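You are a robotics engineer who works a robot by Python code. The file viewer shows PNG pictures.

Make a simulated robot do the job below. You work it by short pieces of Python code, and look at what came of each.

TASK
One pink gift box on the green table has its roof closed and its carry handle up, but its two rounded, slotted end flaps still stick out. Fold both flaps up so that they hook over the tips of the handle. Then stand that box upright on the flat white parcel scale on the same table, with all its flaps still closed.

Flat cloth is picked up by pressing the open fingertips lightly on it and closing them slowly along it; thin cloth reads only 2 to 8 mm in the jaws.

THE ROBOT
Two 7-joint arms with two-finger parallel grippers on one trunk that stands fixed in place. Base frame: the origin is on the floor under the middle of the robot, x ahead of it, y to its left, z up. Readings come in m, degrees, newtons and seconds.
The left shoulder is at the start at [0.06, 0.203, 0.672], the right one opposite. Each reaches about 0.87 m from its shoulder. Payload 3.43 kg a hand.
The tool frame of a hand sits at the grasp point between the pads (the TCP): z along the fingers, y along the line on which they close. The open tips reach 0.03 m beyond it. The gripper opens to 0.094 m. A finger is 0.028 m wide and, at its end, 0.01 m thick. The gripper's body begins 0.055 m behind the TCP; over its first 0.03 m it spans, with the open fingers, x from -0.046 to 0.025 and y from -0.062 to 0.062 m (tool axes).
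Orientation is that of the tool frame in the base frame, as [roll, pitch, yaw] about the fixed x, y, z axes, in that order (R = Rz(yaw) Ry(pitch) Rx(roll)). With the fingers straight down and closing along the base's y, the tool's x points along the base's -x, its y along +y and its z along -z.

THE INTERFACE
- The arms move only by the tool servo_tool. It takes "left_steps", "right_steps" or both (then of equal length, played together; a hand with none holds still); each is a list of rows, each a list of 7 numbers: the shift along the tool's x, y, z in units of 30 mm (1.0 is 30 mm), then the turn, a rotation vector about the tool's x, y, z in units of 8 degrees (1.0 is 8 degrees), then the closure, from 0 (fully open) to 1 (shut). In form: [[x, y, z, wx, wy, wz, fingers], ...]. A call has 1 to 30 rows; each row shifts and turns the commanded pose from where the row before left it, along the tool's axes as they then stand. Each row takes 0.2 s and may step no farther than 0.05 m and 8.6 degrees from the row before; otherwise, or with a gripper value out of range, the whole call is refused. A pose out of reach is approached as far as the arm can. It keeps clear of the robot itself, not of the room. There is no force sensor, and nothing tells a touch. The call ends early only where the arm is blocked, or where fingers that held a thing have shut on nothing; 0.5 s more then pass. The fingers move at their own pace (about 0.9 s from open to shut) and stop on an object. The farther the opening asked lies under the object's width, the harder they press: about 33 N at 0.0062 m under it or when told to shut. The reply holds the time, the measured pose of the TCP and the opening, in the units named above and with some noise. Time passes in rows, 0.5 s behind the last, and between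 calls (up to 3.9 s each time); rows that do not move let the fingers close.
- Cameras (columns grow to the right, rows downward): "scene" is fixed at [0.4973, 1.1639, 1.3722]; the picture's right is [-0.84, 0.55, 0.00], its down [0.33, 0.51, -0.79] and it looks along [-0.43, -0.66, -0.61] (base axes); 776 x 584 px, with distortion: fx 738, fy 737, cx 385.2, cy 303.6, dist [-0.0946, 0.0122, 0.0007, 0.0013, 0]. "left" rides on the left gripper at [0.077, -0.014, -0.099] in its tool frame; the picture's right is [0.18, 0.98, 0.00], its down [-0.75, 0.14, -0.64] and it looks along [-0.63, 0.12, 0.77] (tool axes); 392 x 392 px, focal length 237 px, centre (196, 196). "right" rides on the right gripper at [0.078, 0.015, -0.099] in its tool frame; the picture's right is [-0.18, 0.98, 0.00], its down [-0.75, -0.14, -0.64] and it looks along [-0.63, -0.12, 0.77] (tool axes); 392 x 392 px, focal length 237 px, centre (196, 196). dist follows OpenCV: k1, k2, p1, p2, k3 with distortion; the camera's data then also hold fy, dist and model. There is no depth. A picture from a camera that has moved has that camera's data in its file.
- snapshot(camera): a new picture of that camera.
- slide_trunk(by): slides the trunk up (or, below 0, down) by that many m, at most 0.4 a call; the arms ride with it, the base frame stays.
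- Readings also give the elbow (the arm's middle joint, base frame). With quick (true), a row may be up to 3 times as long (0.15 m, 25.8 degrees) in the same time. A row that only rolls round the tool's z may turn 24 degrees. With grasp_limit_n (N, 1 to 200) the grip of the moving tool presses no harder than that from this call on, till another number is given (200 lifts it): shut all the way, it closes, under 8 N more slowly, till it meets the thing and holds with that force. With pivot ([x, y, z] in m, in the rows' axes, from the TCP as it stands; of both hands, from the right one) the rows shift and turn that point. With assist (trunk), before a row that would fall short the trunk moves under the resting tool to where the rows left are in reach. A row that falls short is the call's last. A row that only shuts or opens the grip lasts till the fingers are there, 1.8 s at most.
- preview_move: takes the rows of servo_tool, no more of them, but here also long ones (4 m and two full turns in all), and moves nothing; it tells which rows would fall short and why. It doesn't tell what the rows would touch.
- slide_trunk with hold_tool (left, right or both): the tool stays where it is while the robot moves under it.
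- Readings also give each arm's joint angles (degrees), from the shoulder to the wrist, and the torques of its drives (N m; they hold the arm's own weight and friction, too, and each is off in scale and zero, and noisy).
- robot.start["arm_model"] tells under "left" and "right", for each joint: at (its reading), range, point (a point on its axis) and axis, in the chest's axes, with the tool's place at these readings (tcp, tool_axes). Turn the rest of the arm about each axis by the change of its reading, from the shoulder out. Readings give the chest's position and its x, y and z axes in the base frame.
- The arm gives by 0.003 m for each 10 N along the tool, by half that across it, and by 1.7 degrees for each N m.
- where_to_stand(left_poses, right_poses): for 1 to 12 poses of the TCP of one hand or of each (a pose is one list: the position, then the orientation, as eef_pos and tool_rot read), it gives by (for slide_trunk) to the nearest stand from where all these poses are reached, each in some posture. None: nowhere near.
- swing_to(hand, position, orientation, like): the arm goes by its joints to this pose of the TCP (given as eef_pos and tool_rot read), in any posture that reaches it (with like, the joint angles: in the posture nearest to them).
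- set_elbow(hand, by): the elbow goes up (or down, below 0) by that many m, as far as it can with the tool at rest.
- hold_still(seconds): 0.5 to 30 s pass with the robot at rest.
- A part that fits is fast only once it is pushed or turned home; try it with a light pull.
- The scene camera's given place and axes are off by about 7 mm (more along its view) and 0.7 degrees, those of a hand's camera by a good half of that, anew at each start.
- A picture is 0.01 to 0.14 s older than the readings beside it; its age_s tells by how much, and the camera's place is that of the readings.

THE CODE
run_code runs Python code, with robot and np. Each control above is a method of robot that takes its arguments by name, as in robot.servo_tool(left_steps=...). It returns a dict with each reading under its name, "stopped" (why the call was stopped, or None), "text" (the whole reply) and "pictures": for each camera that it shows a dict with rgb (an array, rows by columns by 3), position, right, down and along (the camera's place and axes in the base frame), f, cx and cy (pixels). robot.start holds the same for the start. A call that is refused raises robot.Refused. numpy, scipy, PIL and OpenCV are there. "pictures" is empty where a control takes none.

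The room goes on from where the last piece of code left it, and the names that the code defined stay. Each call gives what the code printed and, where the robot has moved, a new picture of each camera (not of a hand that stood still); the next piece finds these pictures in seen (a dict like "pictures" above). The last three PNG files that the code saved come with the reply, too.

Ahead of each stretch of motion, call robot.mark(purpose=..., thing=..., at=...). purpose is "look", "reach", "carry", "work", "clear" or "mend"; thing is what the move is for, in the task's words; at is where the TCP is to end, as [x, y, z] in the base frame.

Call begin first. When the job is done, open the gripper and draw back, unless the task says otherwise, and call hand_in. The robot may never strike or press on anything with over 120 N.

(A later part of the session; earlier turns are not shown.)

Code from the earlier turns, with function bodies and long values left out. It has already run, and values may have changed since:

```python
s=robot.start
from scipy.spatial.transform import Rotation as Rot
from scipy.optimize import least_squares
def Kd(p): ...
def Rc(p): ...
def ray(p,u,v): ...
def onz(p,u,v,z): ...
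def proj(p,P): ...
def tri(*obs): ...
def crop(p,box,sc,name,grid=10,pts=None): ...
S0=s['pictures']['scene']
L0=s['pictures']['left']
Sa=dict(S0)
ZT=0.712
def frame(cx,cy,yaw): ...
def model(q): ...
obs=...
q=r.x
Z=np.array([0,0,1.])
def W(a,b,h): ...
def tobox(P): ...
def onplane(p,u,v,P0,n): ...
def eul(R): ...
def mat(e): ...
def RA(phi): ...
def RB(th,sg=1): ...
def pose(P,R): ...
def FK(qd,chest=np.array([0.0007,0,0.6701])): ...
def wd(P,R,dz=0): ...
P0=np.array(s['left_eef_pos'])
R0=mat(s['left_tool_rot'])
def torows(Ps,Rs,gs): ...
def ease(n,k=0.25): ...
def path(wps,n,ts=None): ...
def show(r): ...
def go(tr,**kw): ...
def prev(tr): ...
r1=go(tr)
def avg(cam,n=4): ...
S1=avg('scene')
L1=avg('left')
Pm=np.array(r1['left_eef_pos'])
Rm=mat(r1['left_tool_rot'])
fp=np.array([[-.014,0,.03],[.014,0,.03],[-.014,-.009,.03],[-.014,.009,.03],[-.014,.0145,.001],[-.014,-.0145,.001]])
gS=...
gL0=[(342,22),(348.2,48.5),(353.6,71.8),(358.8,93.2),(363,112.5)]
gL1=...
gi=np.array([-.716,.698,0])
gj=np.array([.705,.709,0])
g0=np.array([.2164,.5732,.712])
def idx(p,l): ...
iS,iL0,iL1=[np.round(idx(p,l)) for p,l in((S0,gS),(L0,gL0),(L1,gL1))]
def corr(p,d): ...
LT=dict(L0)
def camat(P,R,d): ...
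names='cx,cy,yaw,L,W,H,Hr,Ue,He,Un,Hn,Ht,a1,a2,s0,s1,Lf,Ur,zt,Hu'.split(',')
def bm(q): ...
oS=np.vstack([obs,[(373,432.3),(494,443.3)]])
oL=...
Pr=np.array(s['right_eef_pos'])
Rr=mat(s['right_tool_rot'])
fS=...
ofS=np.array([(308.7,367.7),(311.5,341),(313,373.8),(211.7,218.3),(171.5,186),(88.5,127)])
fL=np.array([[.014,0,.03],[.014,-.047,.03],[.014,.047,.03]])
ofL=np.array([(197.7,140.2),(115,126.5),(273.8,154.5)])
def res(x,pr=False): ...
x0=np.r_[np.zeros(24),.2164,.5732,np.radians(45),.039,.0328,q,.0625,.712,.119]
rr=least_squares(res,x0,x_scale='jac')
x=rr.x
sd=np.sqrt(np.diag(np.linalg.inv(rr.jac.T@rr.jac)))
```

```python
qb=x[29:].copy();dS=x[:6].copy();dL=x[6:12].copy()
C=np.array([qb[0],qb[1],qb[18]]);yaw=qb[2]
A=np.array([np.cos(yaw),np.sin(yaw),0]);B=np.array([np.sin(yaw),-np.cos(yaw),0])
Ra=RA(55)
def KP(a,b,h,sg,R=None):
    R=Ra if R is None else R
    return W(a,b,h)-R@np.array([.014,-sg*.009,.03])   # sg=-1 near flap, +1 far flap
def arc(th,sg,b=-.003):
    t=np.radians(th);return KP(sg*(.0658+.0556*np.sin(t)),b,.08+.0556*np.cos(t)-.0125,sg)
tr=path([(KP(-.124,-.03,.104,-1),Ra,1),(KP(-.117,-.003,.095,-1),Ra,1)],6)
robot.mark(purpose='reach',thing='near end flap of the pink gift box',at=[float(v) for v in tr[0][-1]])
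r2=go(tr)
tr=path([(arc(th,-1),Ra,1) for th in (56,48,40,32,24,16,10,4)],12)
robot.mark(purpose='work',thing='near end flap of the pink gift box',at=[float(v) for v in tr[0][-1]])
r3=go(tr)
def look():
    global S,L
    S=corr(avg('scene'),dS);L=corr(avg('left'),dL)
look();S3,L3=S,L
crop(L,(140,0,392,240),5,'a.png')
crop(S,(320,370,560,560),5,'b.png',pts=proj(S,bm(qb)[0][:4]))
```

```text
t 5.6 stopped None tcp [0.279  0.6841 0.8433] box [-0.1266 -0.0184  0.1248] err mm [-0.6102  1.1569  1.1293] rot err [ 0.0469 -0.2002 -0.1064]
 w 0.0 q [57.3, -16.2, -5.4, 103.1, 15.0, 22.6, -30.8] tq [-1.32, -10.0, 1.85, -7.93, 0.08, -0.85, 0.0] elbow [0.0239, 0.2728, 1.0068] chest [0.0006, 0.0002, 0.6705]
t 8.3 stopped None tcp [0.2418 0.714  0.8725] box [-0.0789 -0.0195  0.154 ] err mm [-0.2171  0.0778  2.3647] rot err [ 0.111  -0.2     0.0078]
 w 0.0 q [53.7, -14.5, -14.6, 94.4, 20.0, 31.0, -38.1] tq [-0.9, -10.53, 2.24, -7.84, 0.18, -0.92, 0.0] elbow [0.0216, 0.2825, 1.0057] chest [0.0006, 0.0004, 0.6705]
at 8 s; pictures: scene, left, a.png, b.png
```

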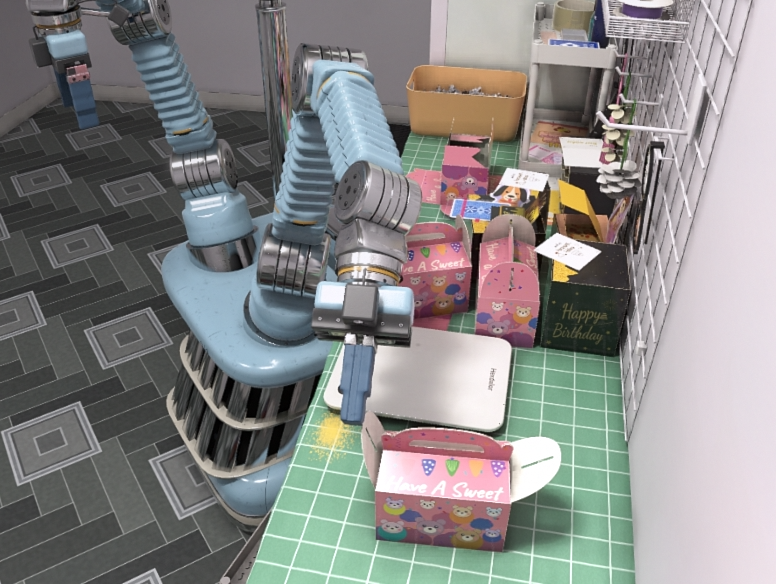

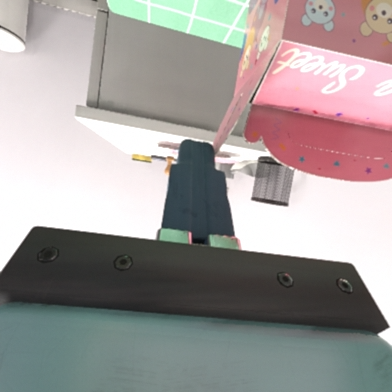

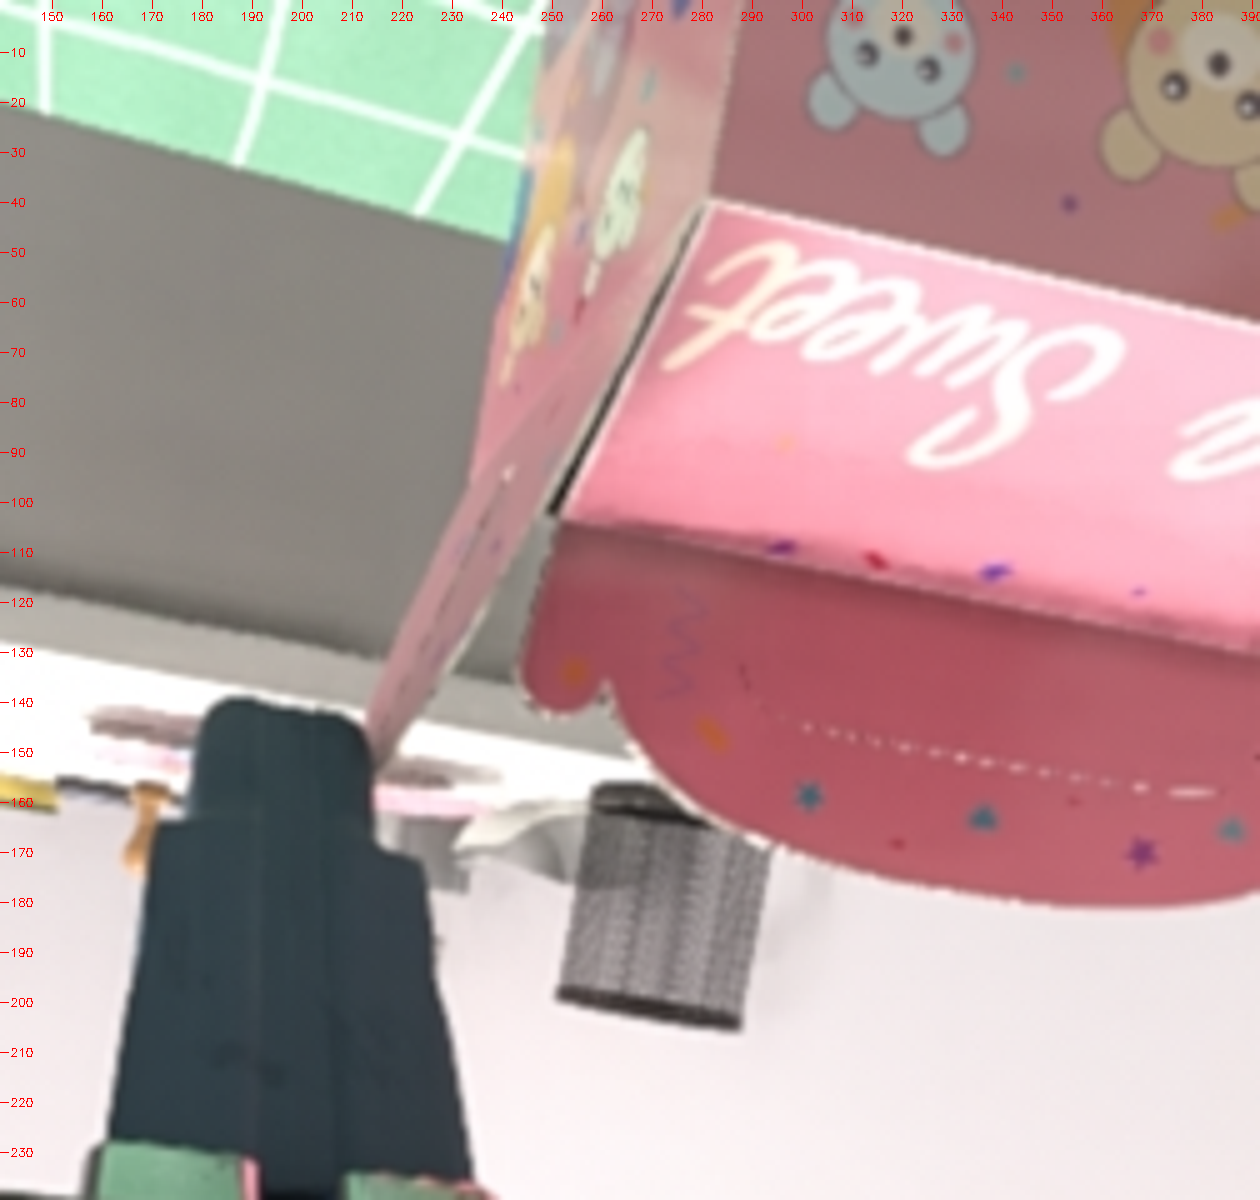

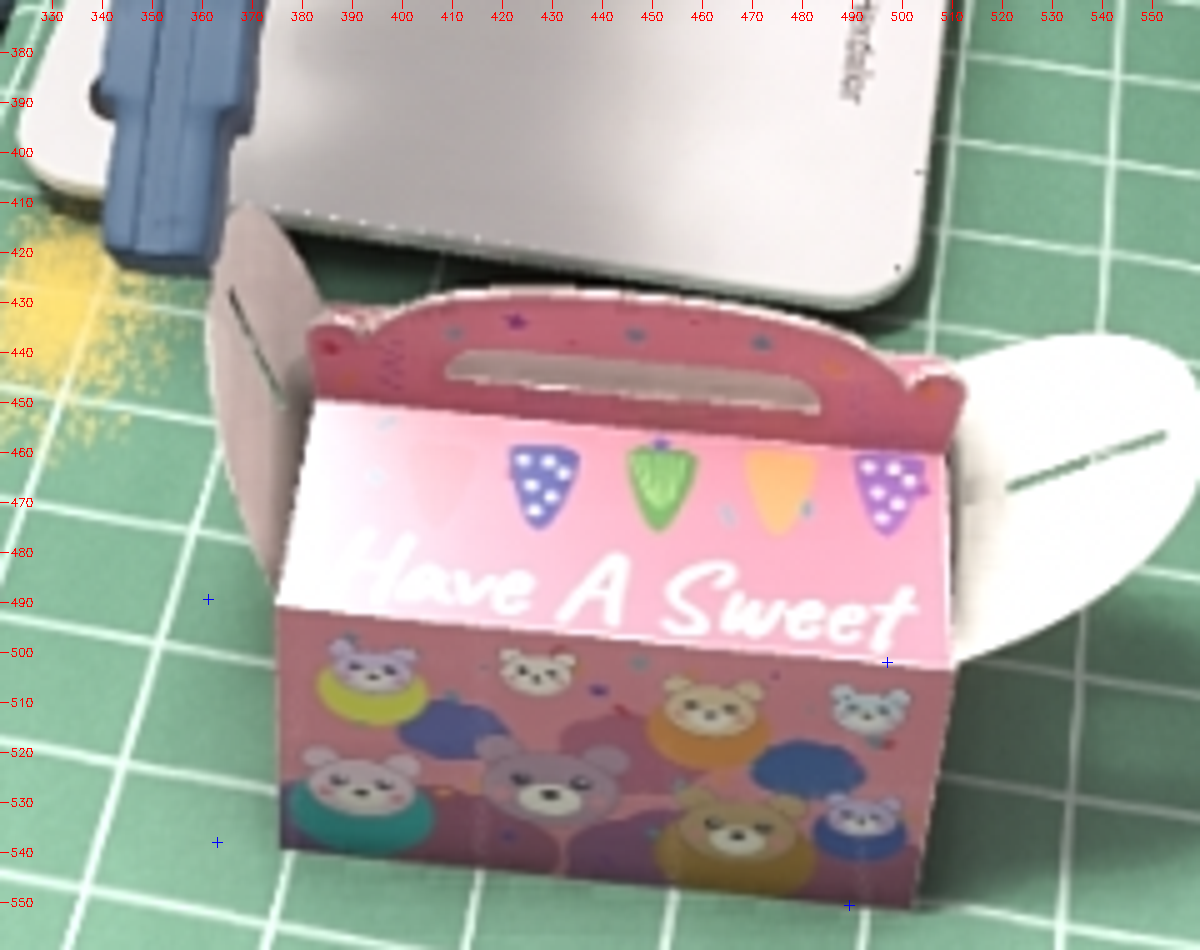

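```python
Lb,Wb,Hb,Hr,Ur,Un,Hn,Lf=.1306,.079,.080,.0963,.0623,.0532,.1145,.0556
def fl(sg,th,s_,b=0): t=np.radians(th);return np.array([sg*(Lb/2+s_*np.sin(t)),b,Hb+s_*np.cos(t)])
def BR(bp): return np.array([A,B,Z]).T@Rot.from_euler('z',-bp[2],degrees=True).as_matrix()   # (a,b,h) axes of the box turned by bp[2] about base z
def BW(bp,p): return W(bp[0],bp[1],0)+Rot.from_euler('z',bp[2],degrees=True).apply(np.array(p)@np.array([A,B,Z]))
def fitbox(obs,x0):
    f=lambda y:np.concatenate([proj(c,BW(y,p(y) if callable(p) else p))[0]-uv for c,p,uv in obs]+[1e-4*(y-x0)])
    r=least_squares(f,np.array(x0,float),x_scale=[.001,.001,1,1,1]);print('fit',r.x,'res',np.round(r.fun[:-5],1));return r.x
bp=fitbox([(S,[-Lb/2,Wb/2,0],(376,539.3)),(S,[Lb/2,Wb/2,0],(502.7,551.5)),(S,[-Lb/2,Wb/2,Hb],(374.7,490.3)),(S,[Lb/2,Wb/2,Hb],(510.3,503.2)),
 (L,[-Lb/2,-Wb/2,Hb],(281.3,39)),(L,[-Ur,0,Hr],(252,103)),(L,[-Un,0,Hn],(261,135.5)),(S,lambda y:fl(-1,y[3],.0465),(366,427.5)),(S,lambda y:fl(1,y[4],.0465),(552.7,456.3))],[.013,0,0,17,54])
c2=tobox(onz(S,420,300,C[2]))
b2=fitbox([(S,[-Lb/2,Wb/2,0],(378,321.5)),(S,[Lb/2,Wb/2,0],(467,311.3)),(S,[-Lb/2,Wb/2,Hb],(378,276.7)),(S,[Lb/2,Wb/2,Hb],(471.3,266)),(S,[Un,0,Hn],(456.3,231)),
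 (S,lambda y:fl(-1,y[3],.0465),(374.5,237.7))],[c2[0],c2[1],17,-10,-10])
c3=tobox(onz(S,505,320,C[2]))
b3=fitbox([(S,[-Lb/2,Wb/2,0],(532.3,347)),(S,[-Lb/2,-Wb/2,Hb],(478,297)),(S,[-Lb/2,Wb/2,Hb],(539.3,301)),(S,[Lb/2,-Wb/2,Hb],(479.7,243)),
 (S,lambda y:fl(-1,y[3],.0465),(512.2,267.3)),(S,lambda y:fl(-1,y[3],.0556),(512.7,261.3)),(S,lambda y:fl(1,y[4],.0465),(510.5,218.8)),(S,lambda y:fl(1,y[4],.0556),(511,213.5))],[c3[0],c3[1],90,-10,-10])
ol=lambda bp,sg,th:[BW(bp,fl(sg,th,Lf*np.sin(t),Wb/2*np.cos(t))) for t in np.linspace(0,np.pi,13)]
crop(dict(S,rgb=Sa['rgb']),(360,205,560,355),6,'a.png',pts=proj(S,ol(b2,-1,-10)+ol(b2,1,-10)+ol(b3,-1,-10)+ol(b3,1,-10)))
```

```text
fit [ 0.0119 -0.0003  0.7652 14.6724 57.5682] res [-1.2  0.4 -1.  -0.7 -0.8  0.8 -0.3 -0.9  0.5 -0.   0.6  1.   0.6  0.9  0.1  0.7 -0.3  0.2]
fit [ -0.0457  -0.3715  19.2729  -4.1902 -10.    ] res [ 0.5  2.7  0.3  0.5  0.1  1.2 -0.2  0.  -0.5 -0.2 -0.3 -4.7]
fit [ 0.0791 -0.3518 90.2603 -5.282  -7.1474] res [-0.3  0.8  0.1 -0.3  0.1 -0.1 -0.2 -0.4  0.   0.2  0.3 -0.2 -0.1 -0.1  0.   0. ]
at 8 s; pictures: a.png
```

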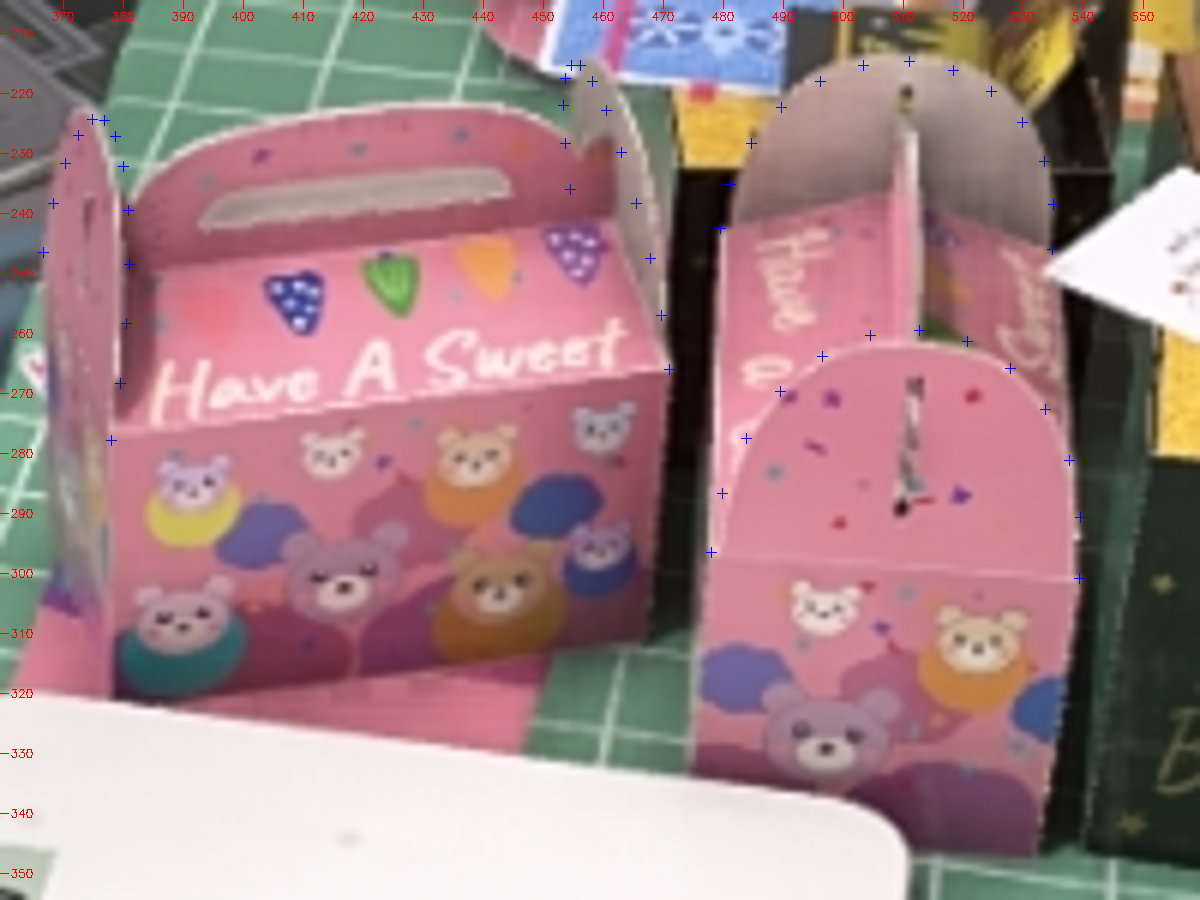

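```python
bp=np.array([.0123,-.0003,.7,15,54])
def FR(bp,sg,th,phi=55):
    # hand rolled about the crease so that its pads lie parallel to a flap at angle th
    ax=np.cross(Z,A)*sg
    return Rot.from_euler('z',bp[2],degrees=True).as_matrix()@Rot.from_rotvec(ax*np.radians(th)).as_matrix()@RA(phi)
def FP(bp,sg,th,b,s_,g,roll=None,off=0,phi=55):
    R=FR(bp,sg,th if roll is None else roll,phi)
    return (BW(bp,fl(sg,th,s_,b))-R@np.array([.014,-sg*off,.03]),R,g)
G=lambda w:1-w/.094
tr=path([(KP(-.072,-.022,.138,-1),FR(bp,-1,7),1),FP(bp,-1,17,-.036,.060,G(.035),off=.003)],7)
robot.mark(purpose='reach',thing='near end flap of the pink gift box',at=[float(v) for v in tr[0][-1]])
r4=go(tr)
look();S4,L4=S,L
crop(L,(100,0,352,240),5,'a.png')
crop(S,(300,370,560,560),5,'b.png',pts=proj(S,ol(bp,-1,17)))
```

```text
t 10.2 stopped None tcp [0.2236 0.6875 0.8839] box [-0.082  -0.0515  0.1654] err mm [0.3942 0.2301 1.4811] rot err [ 0.4767 -0.2476 -0.0255]
 w 0.0346 q [64.7, -21.3, -2.0, 102.2, 1.7, 24.3, -32.3] tq [-1.12, -9.28, 1.55, -8.12, 0.05, -1.0, -0.02] elbow [0.0186, 0.2397, 1.0105] chest [0.0006, 0.0002, 0.6705]
at 10 s; pictures: scene, left, a.png, b.png
```

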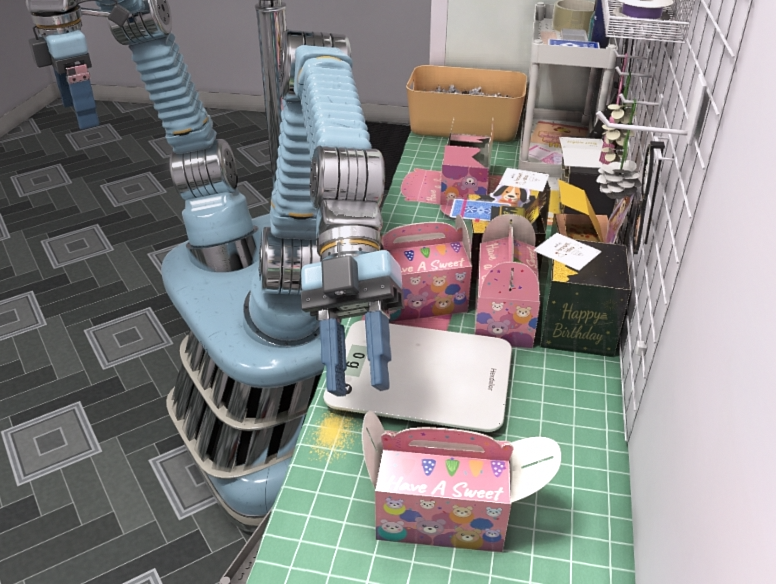

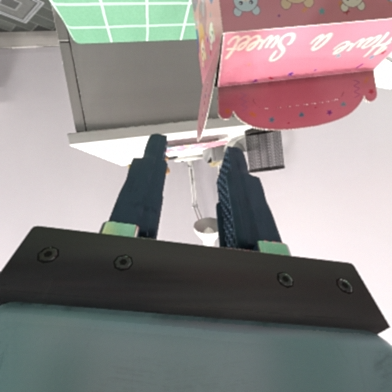

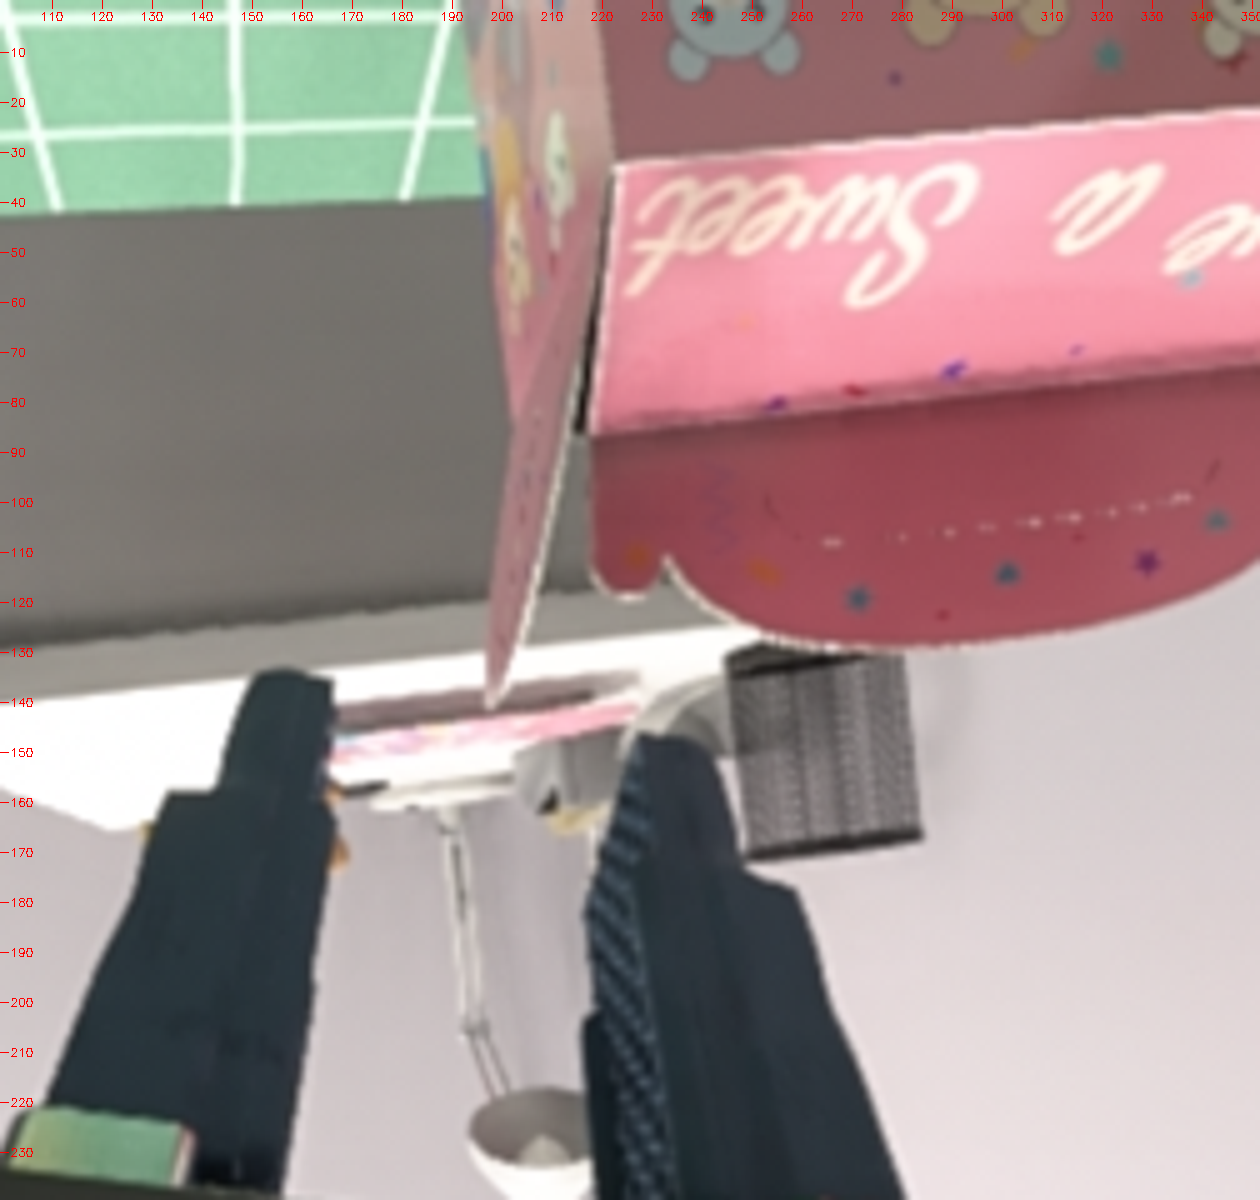

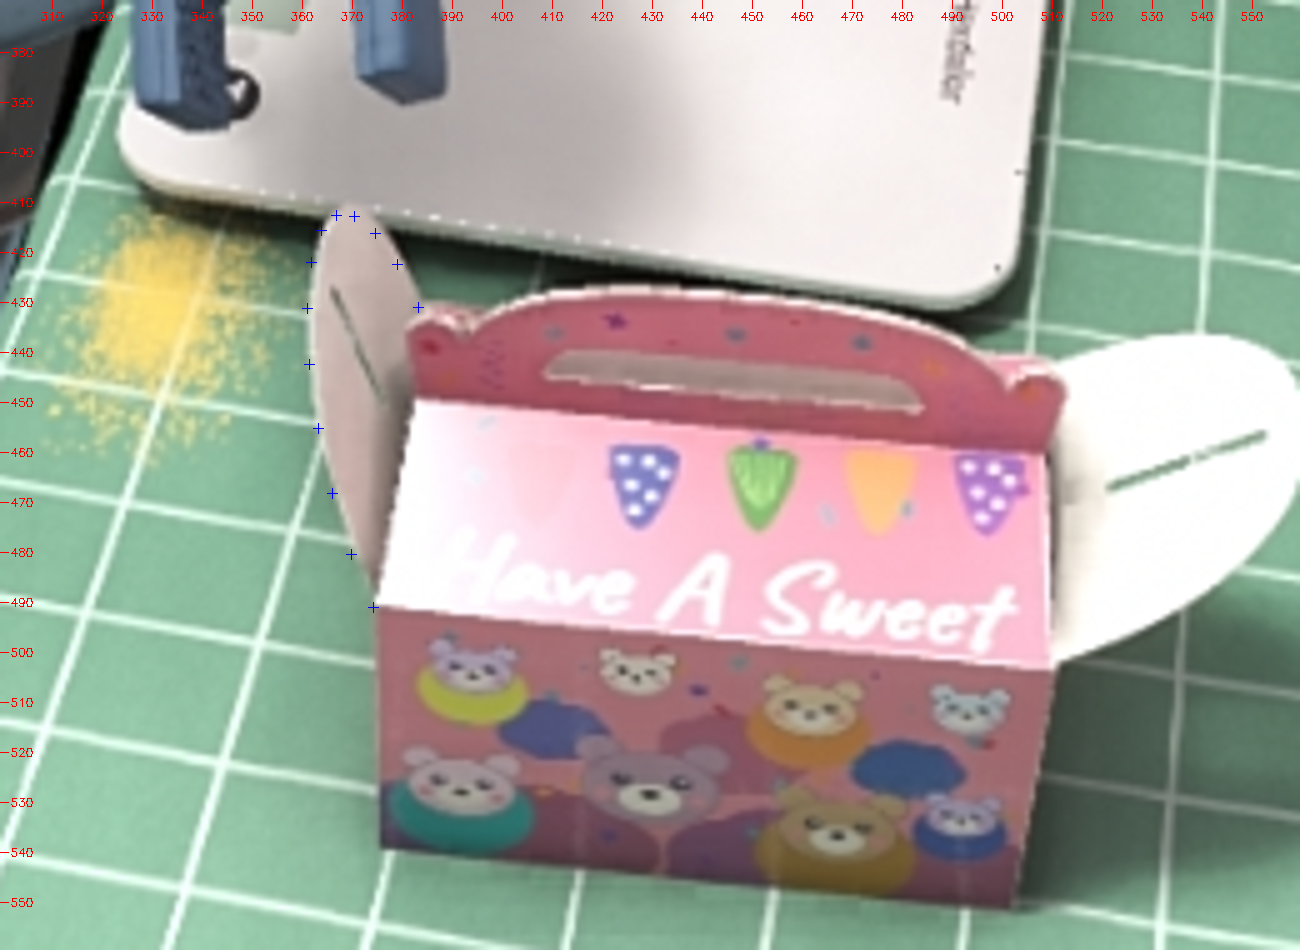

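```python
tr=path([FP(bp,-1,15,-.021,.032,G(.018)),FP(bp,-1,15,-.019,.027,G(.013))],5)
tr=(np.vstack([tr[0],tr[0][-1:]]),np.concatenate([tr[1],tr[1][-1:]]),np.r_[tr[2],1])
robot.mark(purpose='reach',thing='near end flap of the pink gift box',at=[float(v) for v in tr[0][-1]])
r5=go(tr,grasp_limit_n=15)
look();S5,L5=S,L
crop(L,(100,0,352,240),5,'a.png')
crop(S,(300,370,560,560),5,'b.png',pts=proj(S,ol(bp,-1,15)))
```

```text
t 12.4 stopped None tcp [0.2223 0.7084 0.8545] box [-0.0676 -0.0363  0.136 ] err mm [ 0.2554 -1.44    2.2264] rot err [0.3406 0.0592 0.1136]
 w 0.0002 q [59.8, -17.5, -8.2, 102.3, 5.4, 21.0, -36.3] tq [-0.8, -10.37, 1.94, -7.9, -0.02, -1.0, 0.02] elbow [0.022, 0.2624, 1.008] chest [0.0006, 0.0003, 0.6705]
at 12 s; pictures: scene, left, a.png, b.png
```

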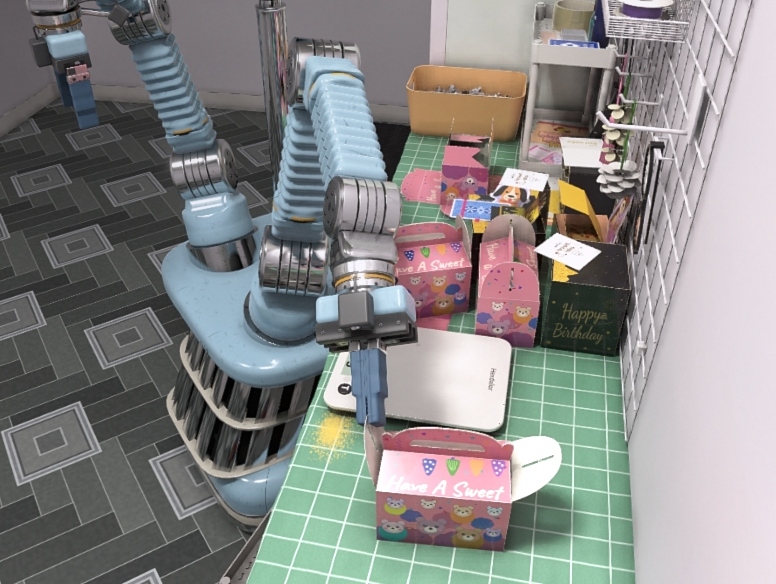

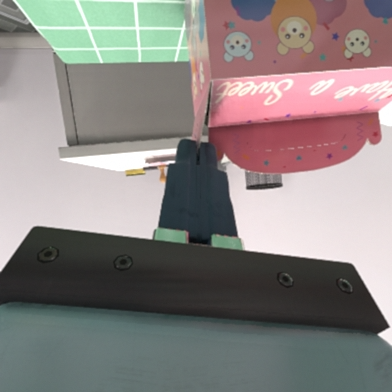

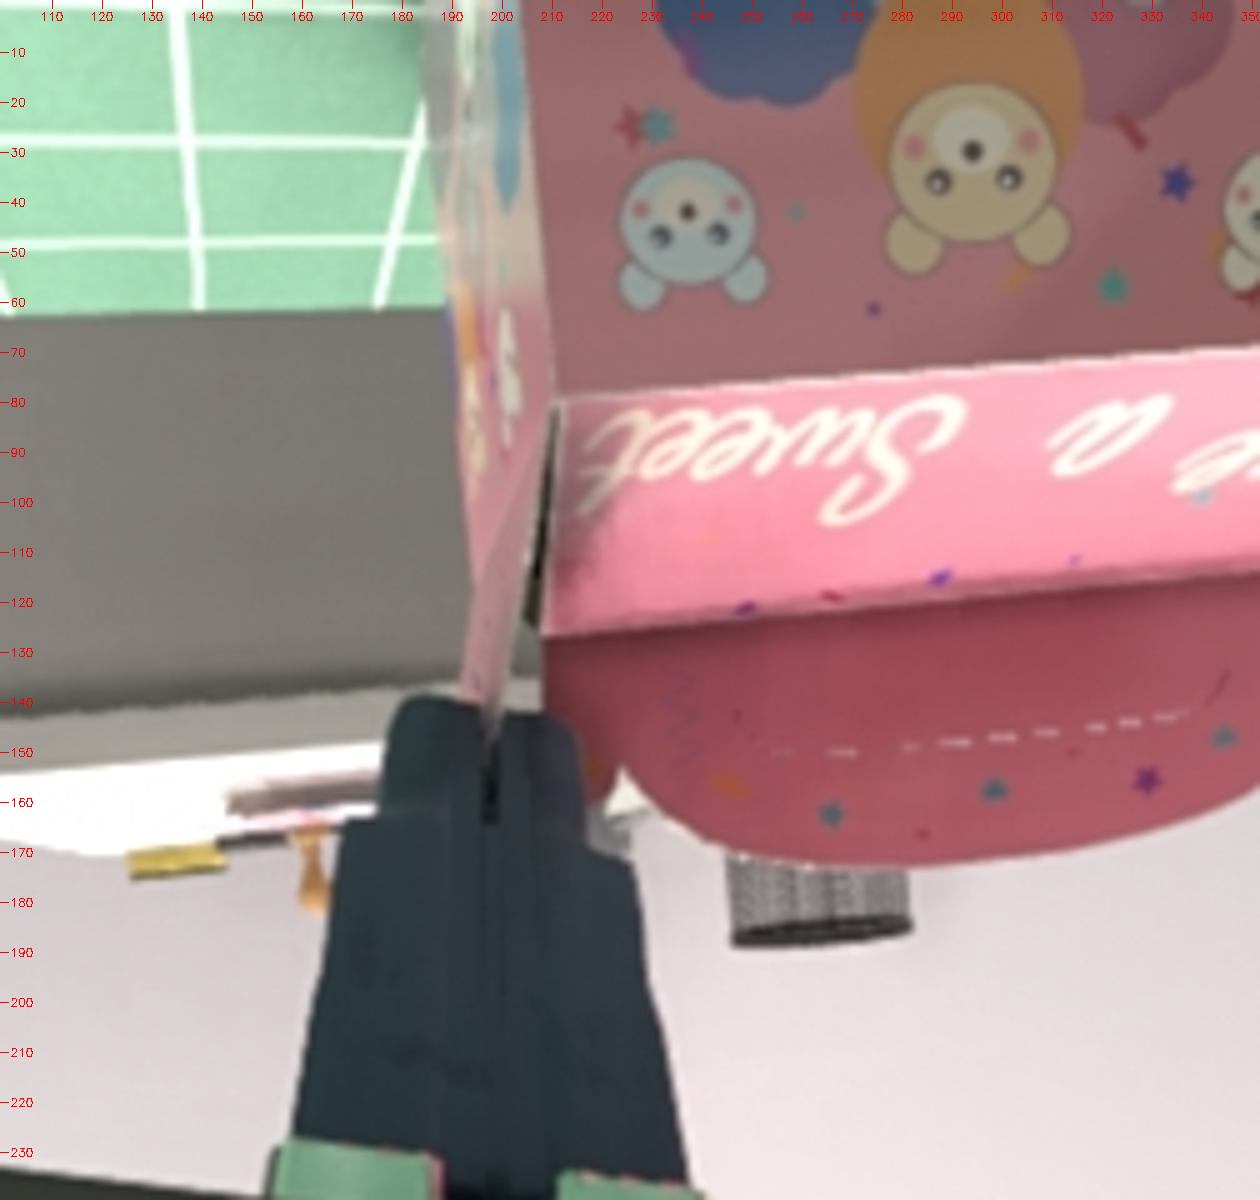

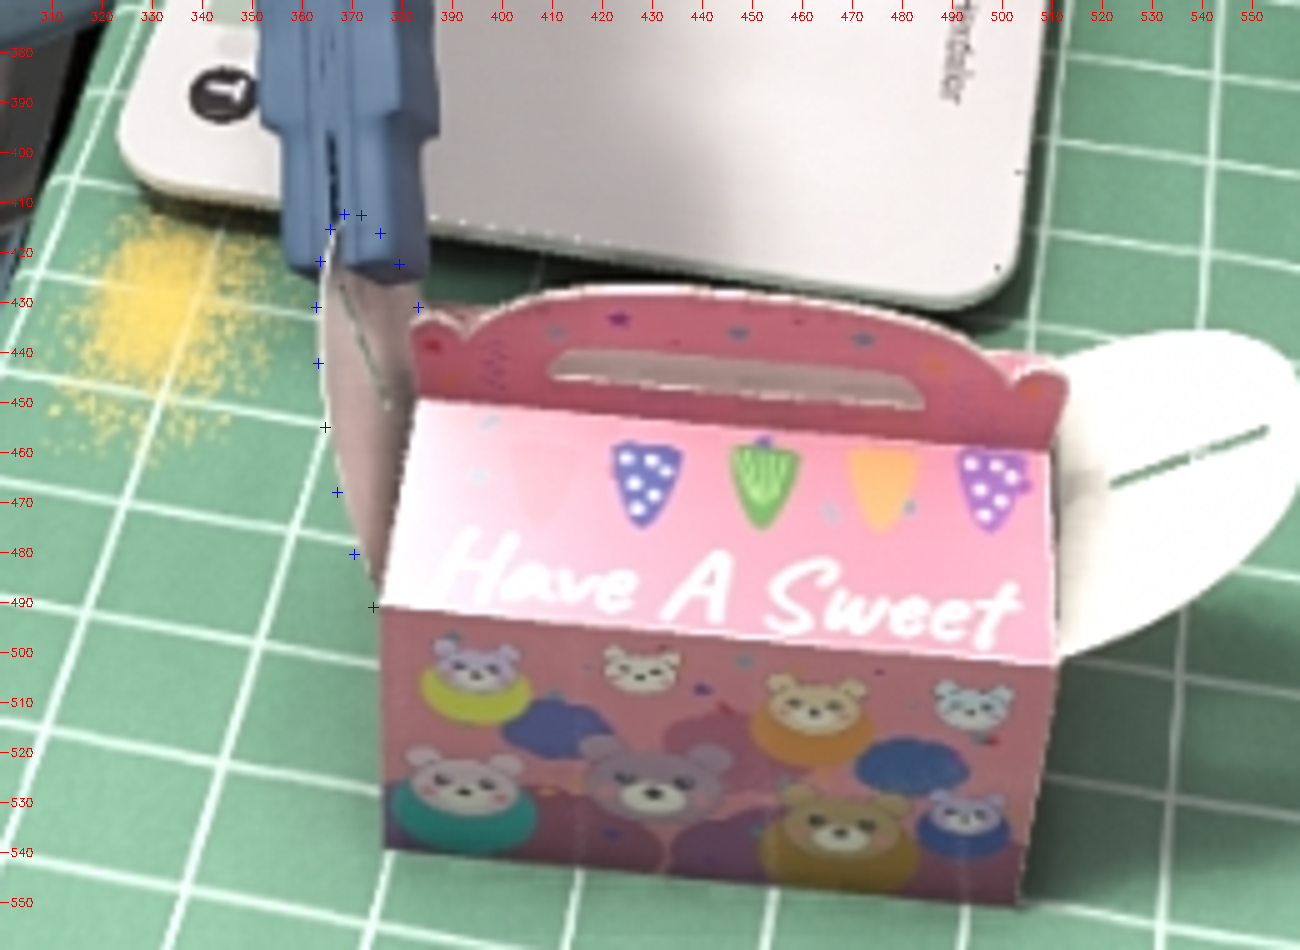

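```python
tr=path([FP(bp,-1,th,-.019,.0267,1) for th in (9,3,-3,-8)],9)
robot.mark(purpose='work',thing='near end flap of the pink gift box',at=[float(v) for v in tr[0][-1]])
r6=go(tr)
look();S6,L6=S,L
crop(L,(100,0,352,240),5,'a.png')
crop(S,(320,370,560,560),5,'b.png',pts=proj(S,ol(bp,-1,-8)))
```

```text
t 14.5 stopped None tcp [0.2051 0.7229 0.8545] box [-0.0451 -0.0363  0.136 ] err mm [ 0.6369 -1.1521  1.1682] rot err [ 0.3334 -0.1207 -0.1174]
 w 0.0002 q [45.8, -14.4, -29.0, 94.6, 33.0, 35.8, -47.3] tq [-0.96, -8.13, 2.11, -7.94, 0.49, -0.48, -0.03] elbow [0.0074, 0.2952, 1.002] chest [0.0005, 0.0004, 0.6703]
at 14 s; pictures: scene, left, a.png, b.png
```

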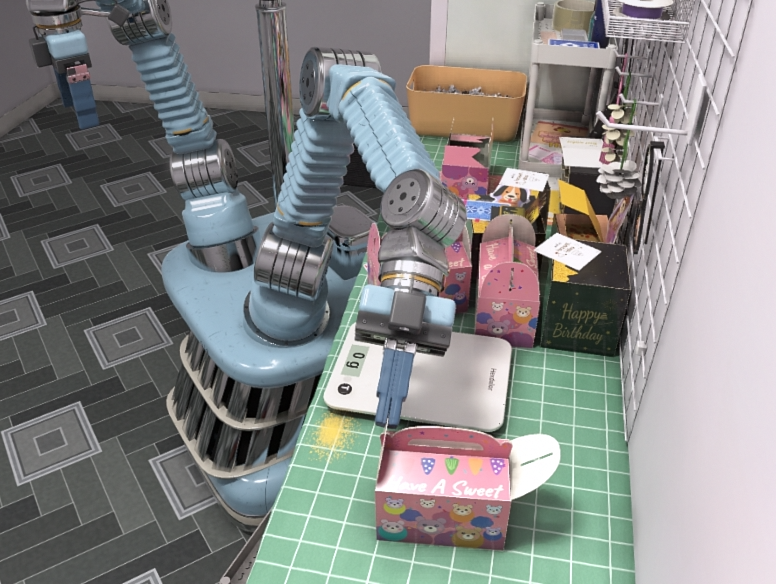

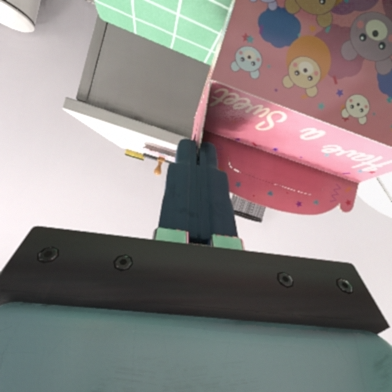

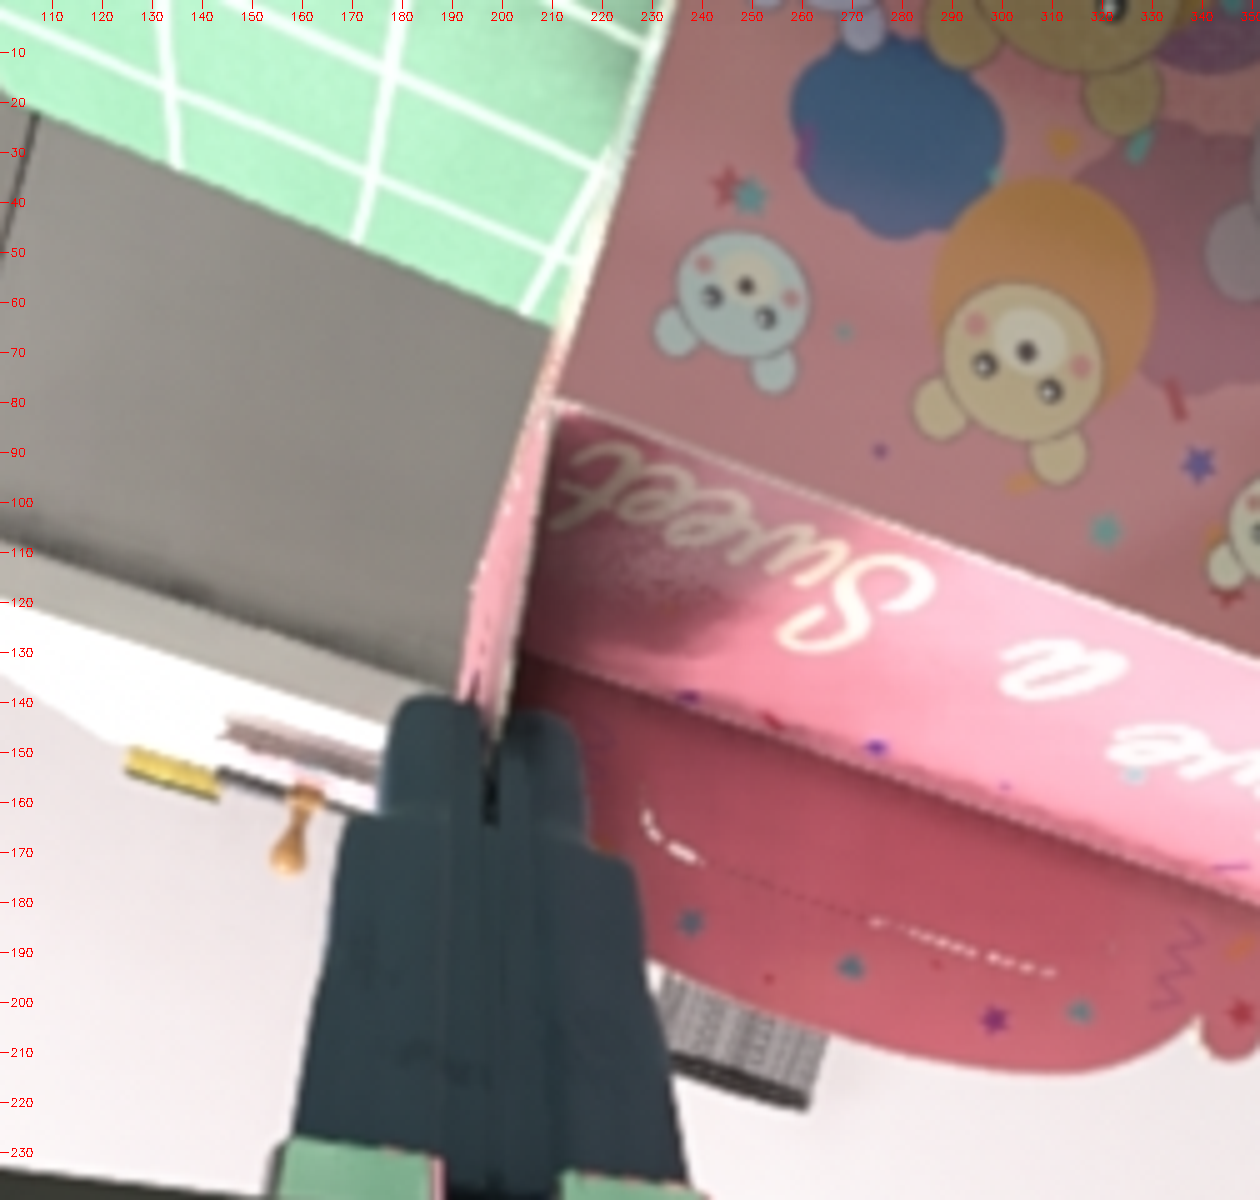

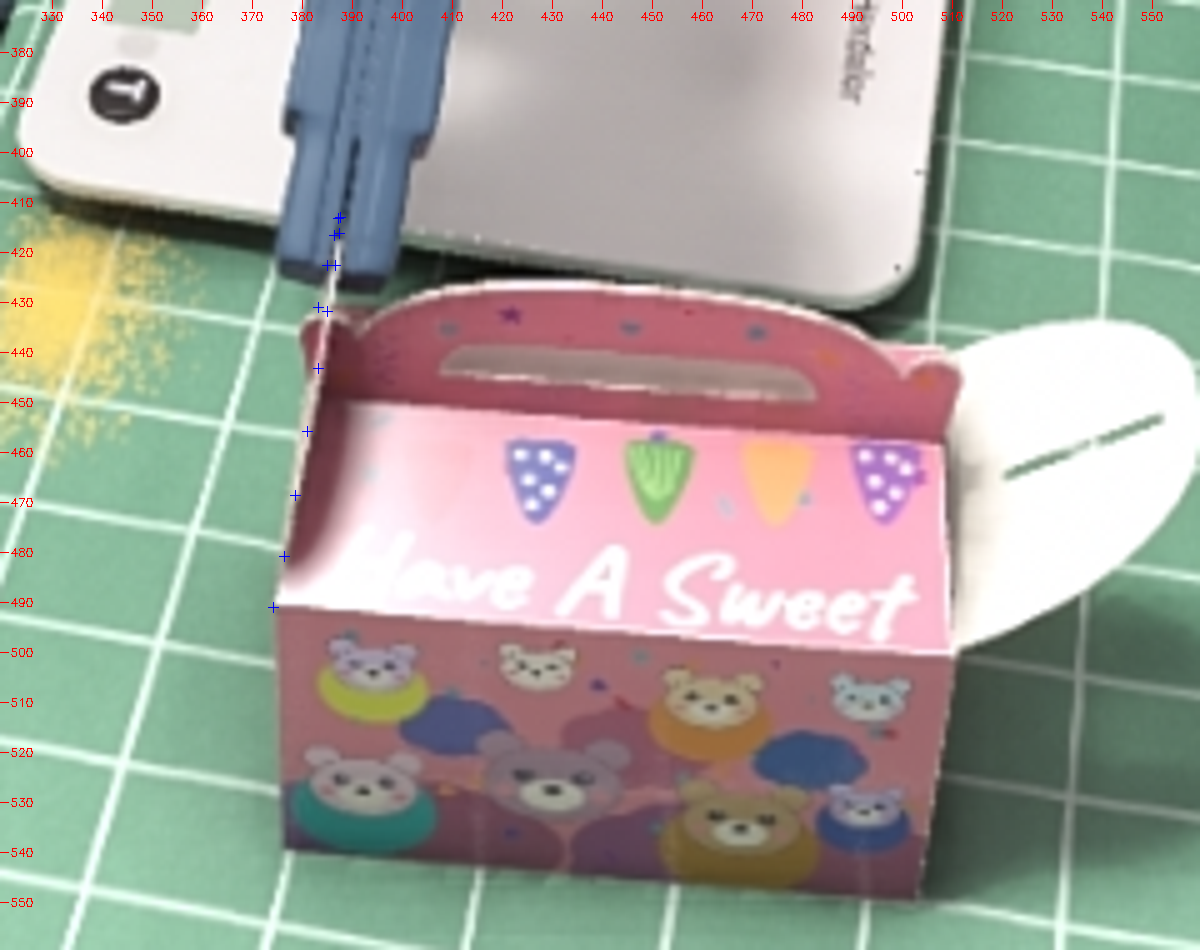

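```python
def fit6(obs,y0):
    def T(y,p):
        p=np.array(p(y) if callable(p) else p,float)
        return W(y[0],y[1],y[5])+Rot.from_rotvec(np.radians(y[2]*Z+y[6]*np.cross(A,Z)+y[7]*A)).apply(p@np.array([A,B,Z]))
    f=lambda y:np.concatenate([proj(c,T(y,p))[0]-uv for c,p,uv in obs]+[1e-4*(y-y0)])
    r=least_squares(f,np.array(y0,float),x_scale=[.001,.001,1,1,1,.001,1,1]);print('fit',r.x,'res',np.round(r.fun[:-8],1));return r.x
y6=fit6([(S,[-Lb/2,Wb/2,0],(376.5,539.3)),(S,[Lb/2,Wb/2,0],(503.5,549.3)),(S,[-Lb/2,Wb/2,Hb],(375,490.2)),(S,[Lb/2,Wb/2,Hb],(510.5,500.6)),(S,[Ur,0,Hr],(508.7,458)),
 (L,[-Lb/2,-Wb/2,Hb],(210,79.3)),(L,[Un,0,Hn],(339.5,202)),(S,lambda y:fl(1,54.1,.0465),(551.7,453)),(S,lambda y:fl(-1,y[3],.0556),(386.7,422))],[.013,0,0,-8,54,0,0,0])
y3=fit6([(S3,[-Lb/2,Wb/2,0],(376,539.3)),(S3,[Lb/2,Wb/2,0],(502.7,551.5)),(S3,[-Lb/2,Wb/2,Hb],(374.7,490.3)),(S3,[Lb/2,Wb/2,Hb],(510.3,503.2)),
 (L3,[-Lb/2,-Wb/2,Hb],(281.3,39)),(L3,[-Ur,0,Hr],(252,103)),(L3,[-Un,0,Hn],(261,135.5)),(S3,lambda y:fl(-1,y[3],.0465),(366,427.5)),(S3,lambda y:fl(1,54.1,.0465),(552.7,456.3))],[.013,0,0,15,54,0,0,0])
crop(S,(360,405,420,500),12,'a.png')
for rl in (0,10,15,20,30):
  for phi in (55,62,70):
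    P,R,_=FP(bp,1,54,-.012,.03,0,roll=rl,off=-.012,phi=phi);P2,R2,_=FP(bp,1,max(rl,15),-.019,.027,0,phi=phi)
    print(rl,phi,round(wd(P,R),3),tobox(P-.205*R[:,2]),round(wd(P2,R2),3),tobox(P2-.205*R2[:,2]))
```

```text
fit [ 0.0123 -0.0007  1.2396 -9.4319 54.      0.0012  0.5545  0.2729] res [-0.9  0.4 -0.9 -0.2 -1.2  1.1 -0.3  0.2 -1.2 -0.5  1.7  0.6  1.2  1.3 -0.9 -0.3 -0.2  0.9]
fit [ 0.0125 -0.      0.3869 14.393  54.      0.0001  0.3296  0.2202] res [-0.8  0.6 -0.7 -0.3 -1.   1.2 -0.4 -0.3  1.1 -0.   0.6  0.6  0.3  0.6  0.1  1.1 -1.4 -0.9]
0 55 0.567 [ 0.0875 -0.1977  0.2439] 0.585 [ 0.1199 -0.2051  0.2474]
0 62 0.545 [ 0.0873 -0.2142  0.2203] 0.561 [ 0.1136 -0.2215  0.2246]
0 70 0.523 [ 0.0871 -0.2293  0.1912] 0.534 [ 0.1059 -0.2365  0.1964]
10 55 0.583 [ 0.113  -0.198   0.2438] 0.585 [ 0.1199 -0.2051  0.2474]
10 62 0.559 [ 0.1087 -0.2144  0.2205] 0.561 [ 0.1136 -0.2215  0.2246]
10 70 0.534 [ 0.1035 -0.2295  0.1918] 0.534 [ 0.1059 -0.2365  0.1964]
15 55 0.59 [ 0.1257 -0.1982  0.242 ] 0.585 [ 0.1199 -0.2051  0.2474]
15 62 0.566 [ 0.1194 -0.2145  0.2192] 0.561 [ 0.1136 -0.2215  0.2246]
15 70 0.539 [ 0.1117 -0.2296  0.1911] 0.534 [ 0.1059 -0.2365  0.1964]
20 55 0.597 [ 0.1382 -0.1983  0.2392] 0.593 [ 0.1344 -0.2053  0.2428]
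20 62 0.572 [ 0.1299 -0.2147  0.217 ] 0.567 [ 0.1261 -0.2216  0.2207]
20 70 0.544 [ 0.1198 -0.2297  0.1896] 0.54 [ 0.1159 -0.2366  0.1933]
30 55 0.61 [ 0.1622 -0.1986  0.2303] 0.605 [ 0.1617 -0.2056  0.23  ]
30 62 0.583 [ 0.1502 -0.2149  0.2099] 0.579 [ 0.1497 -0.2219  0.2096]
30 70 0.554 [ 0.1354 -0.2299  0.1846] 0.549 [ 0.135  -0.2369  0.1844]
at 14 s; pictures: a.png
```

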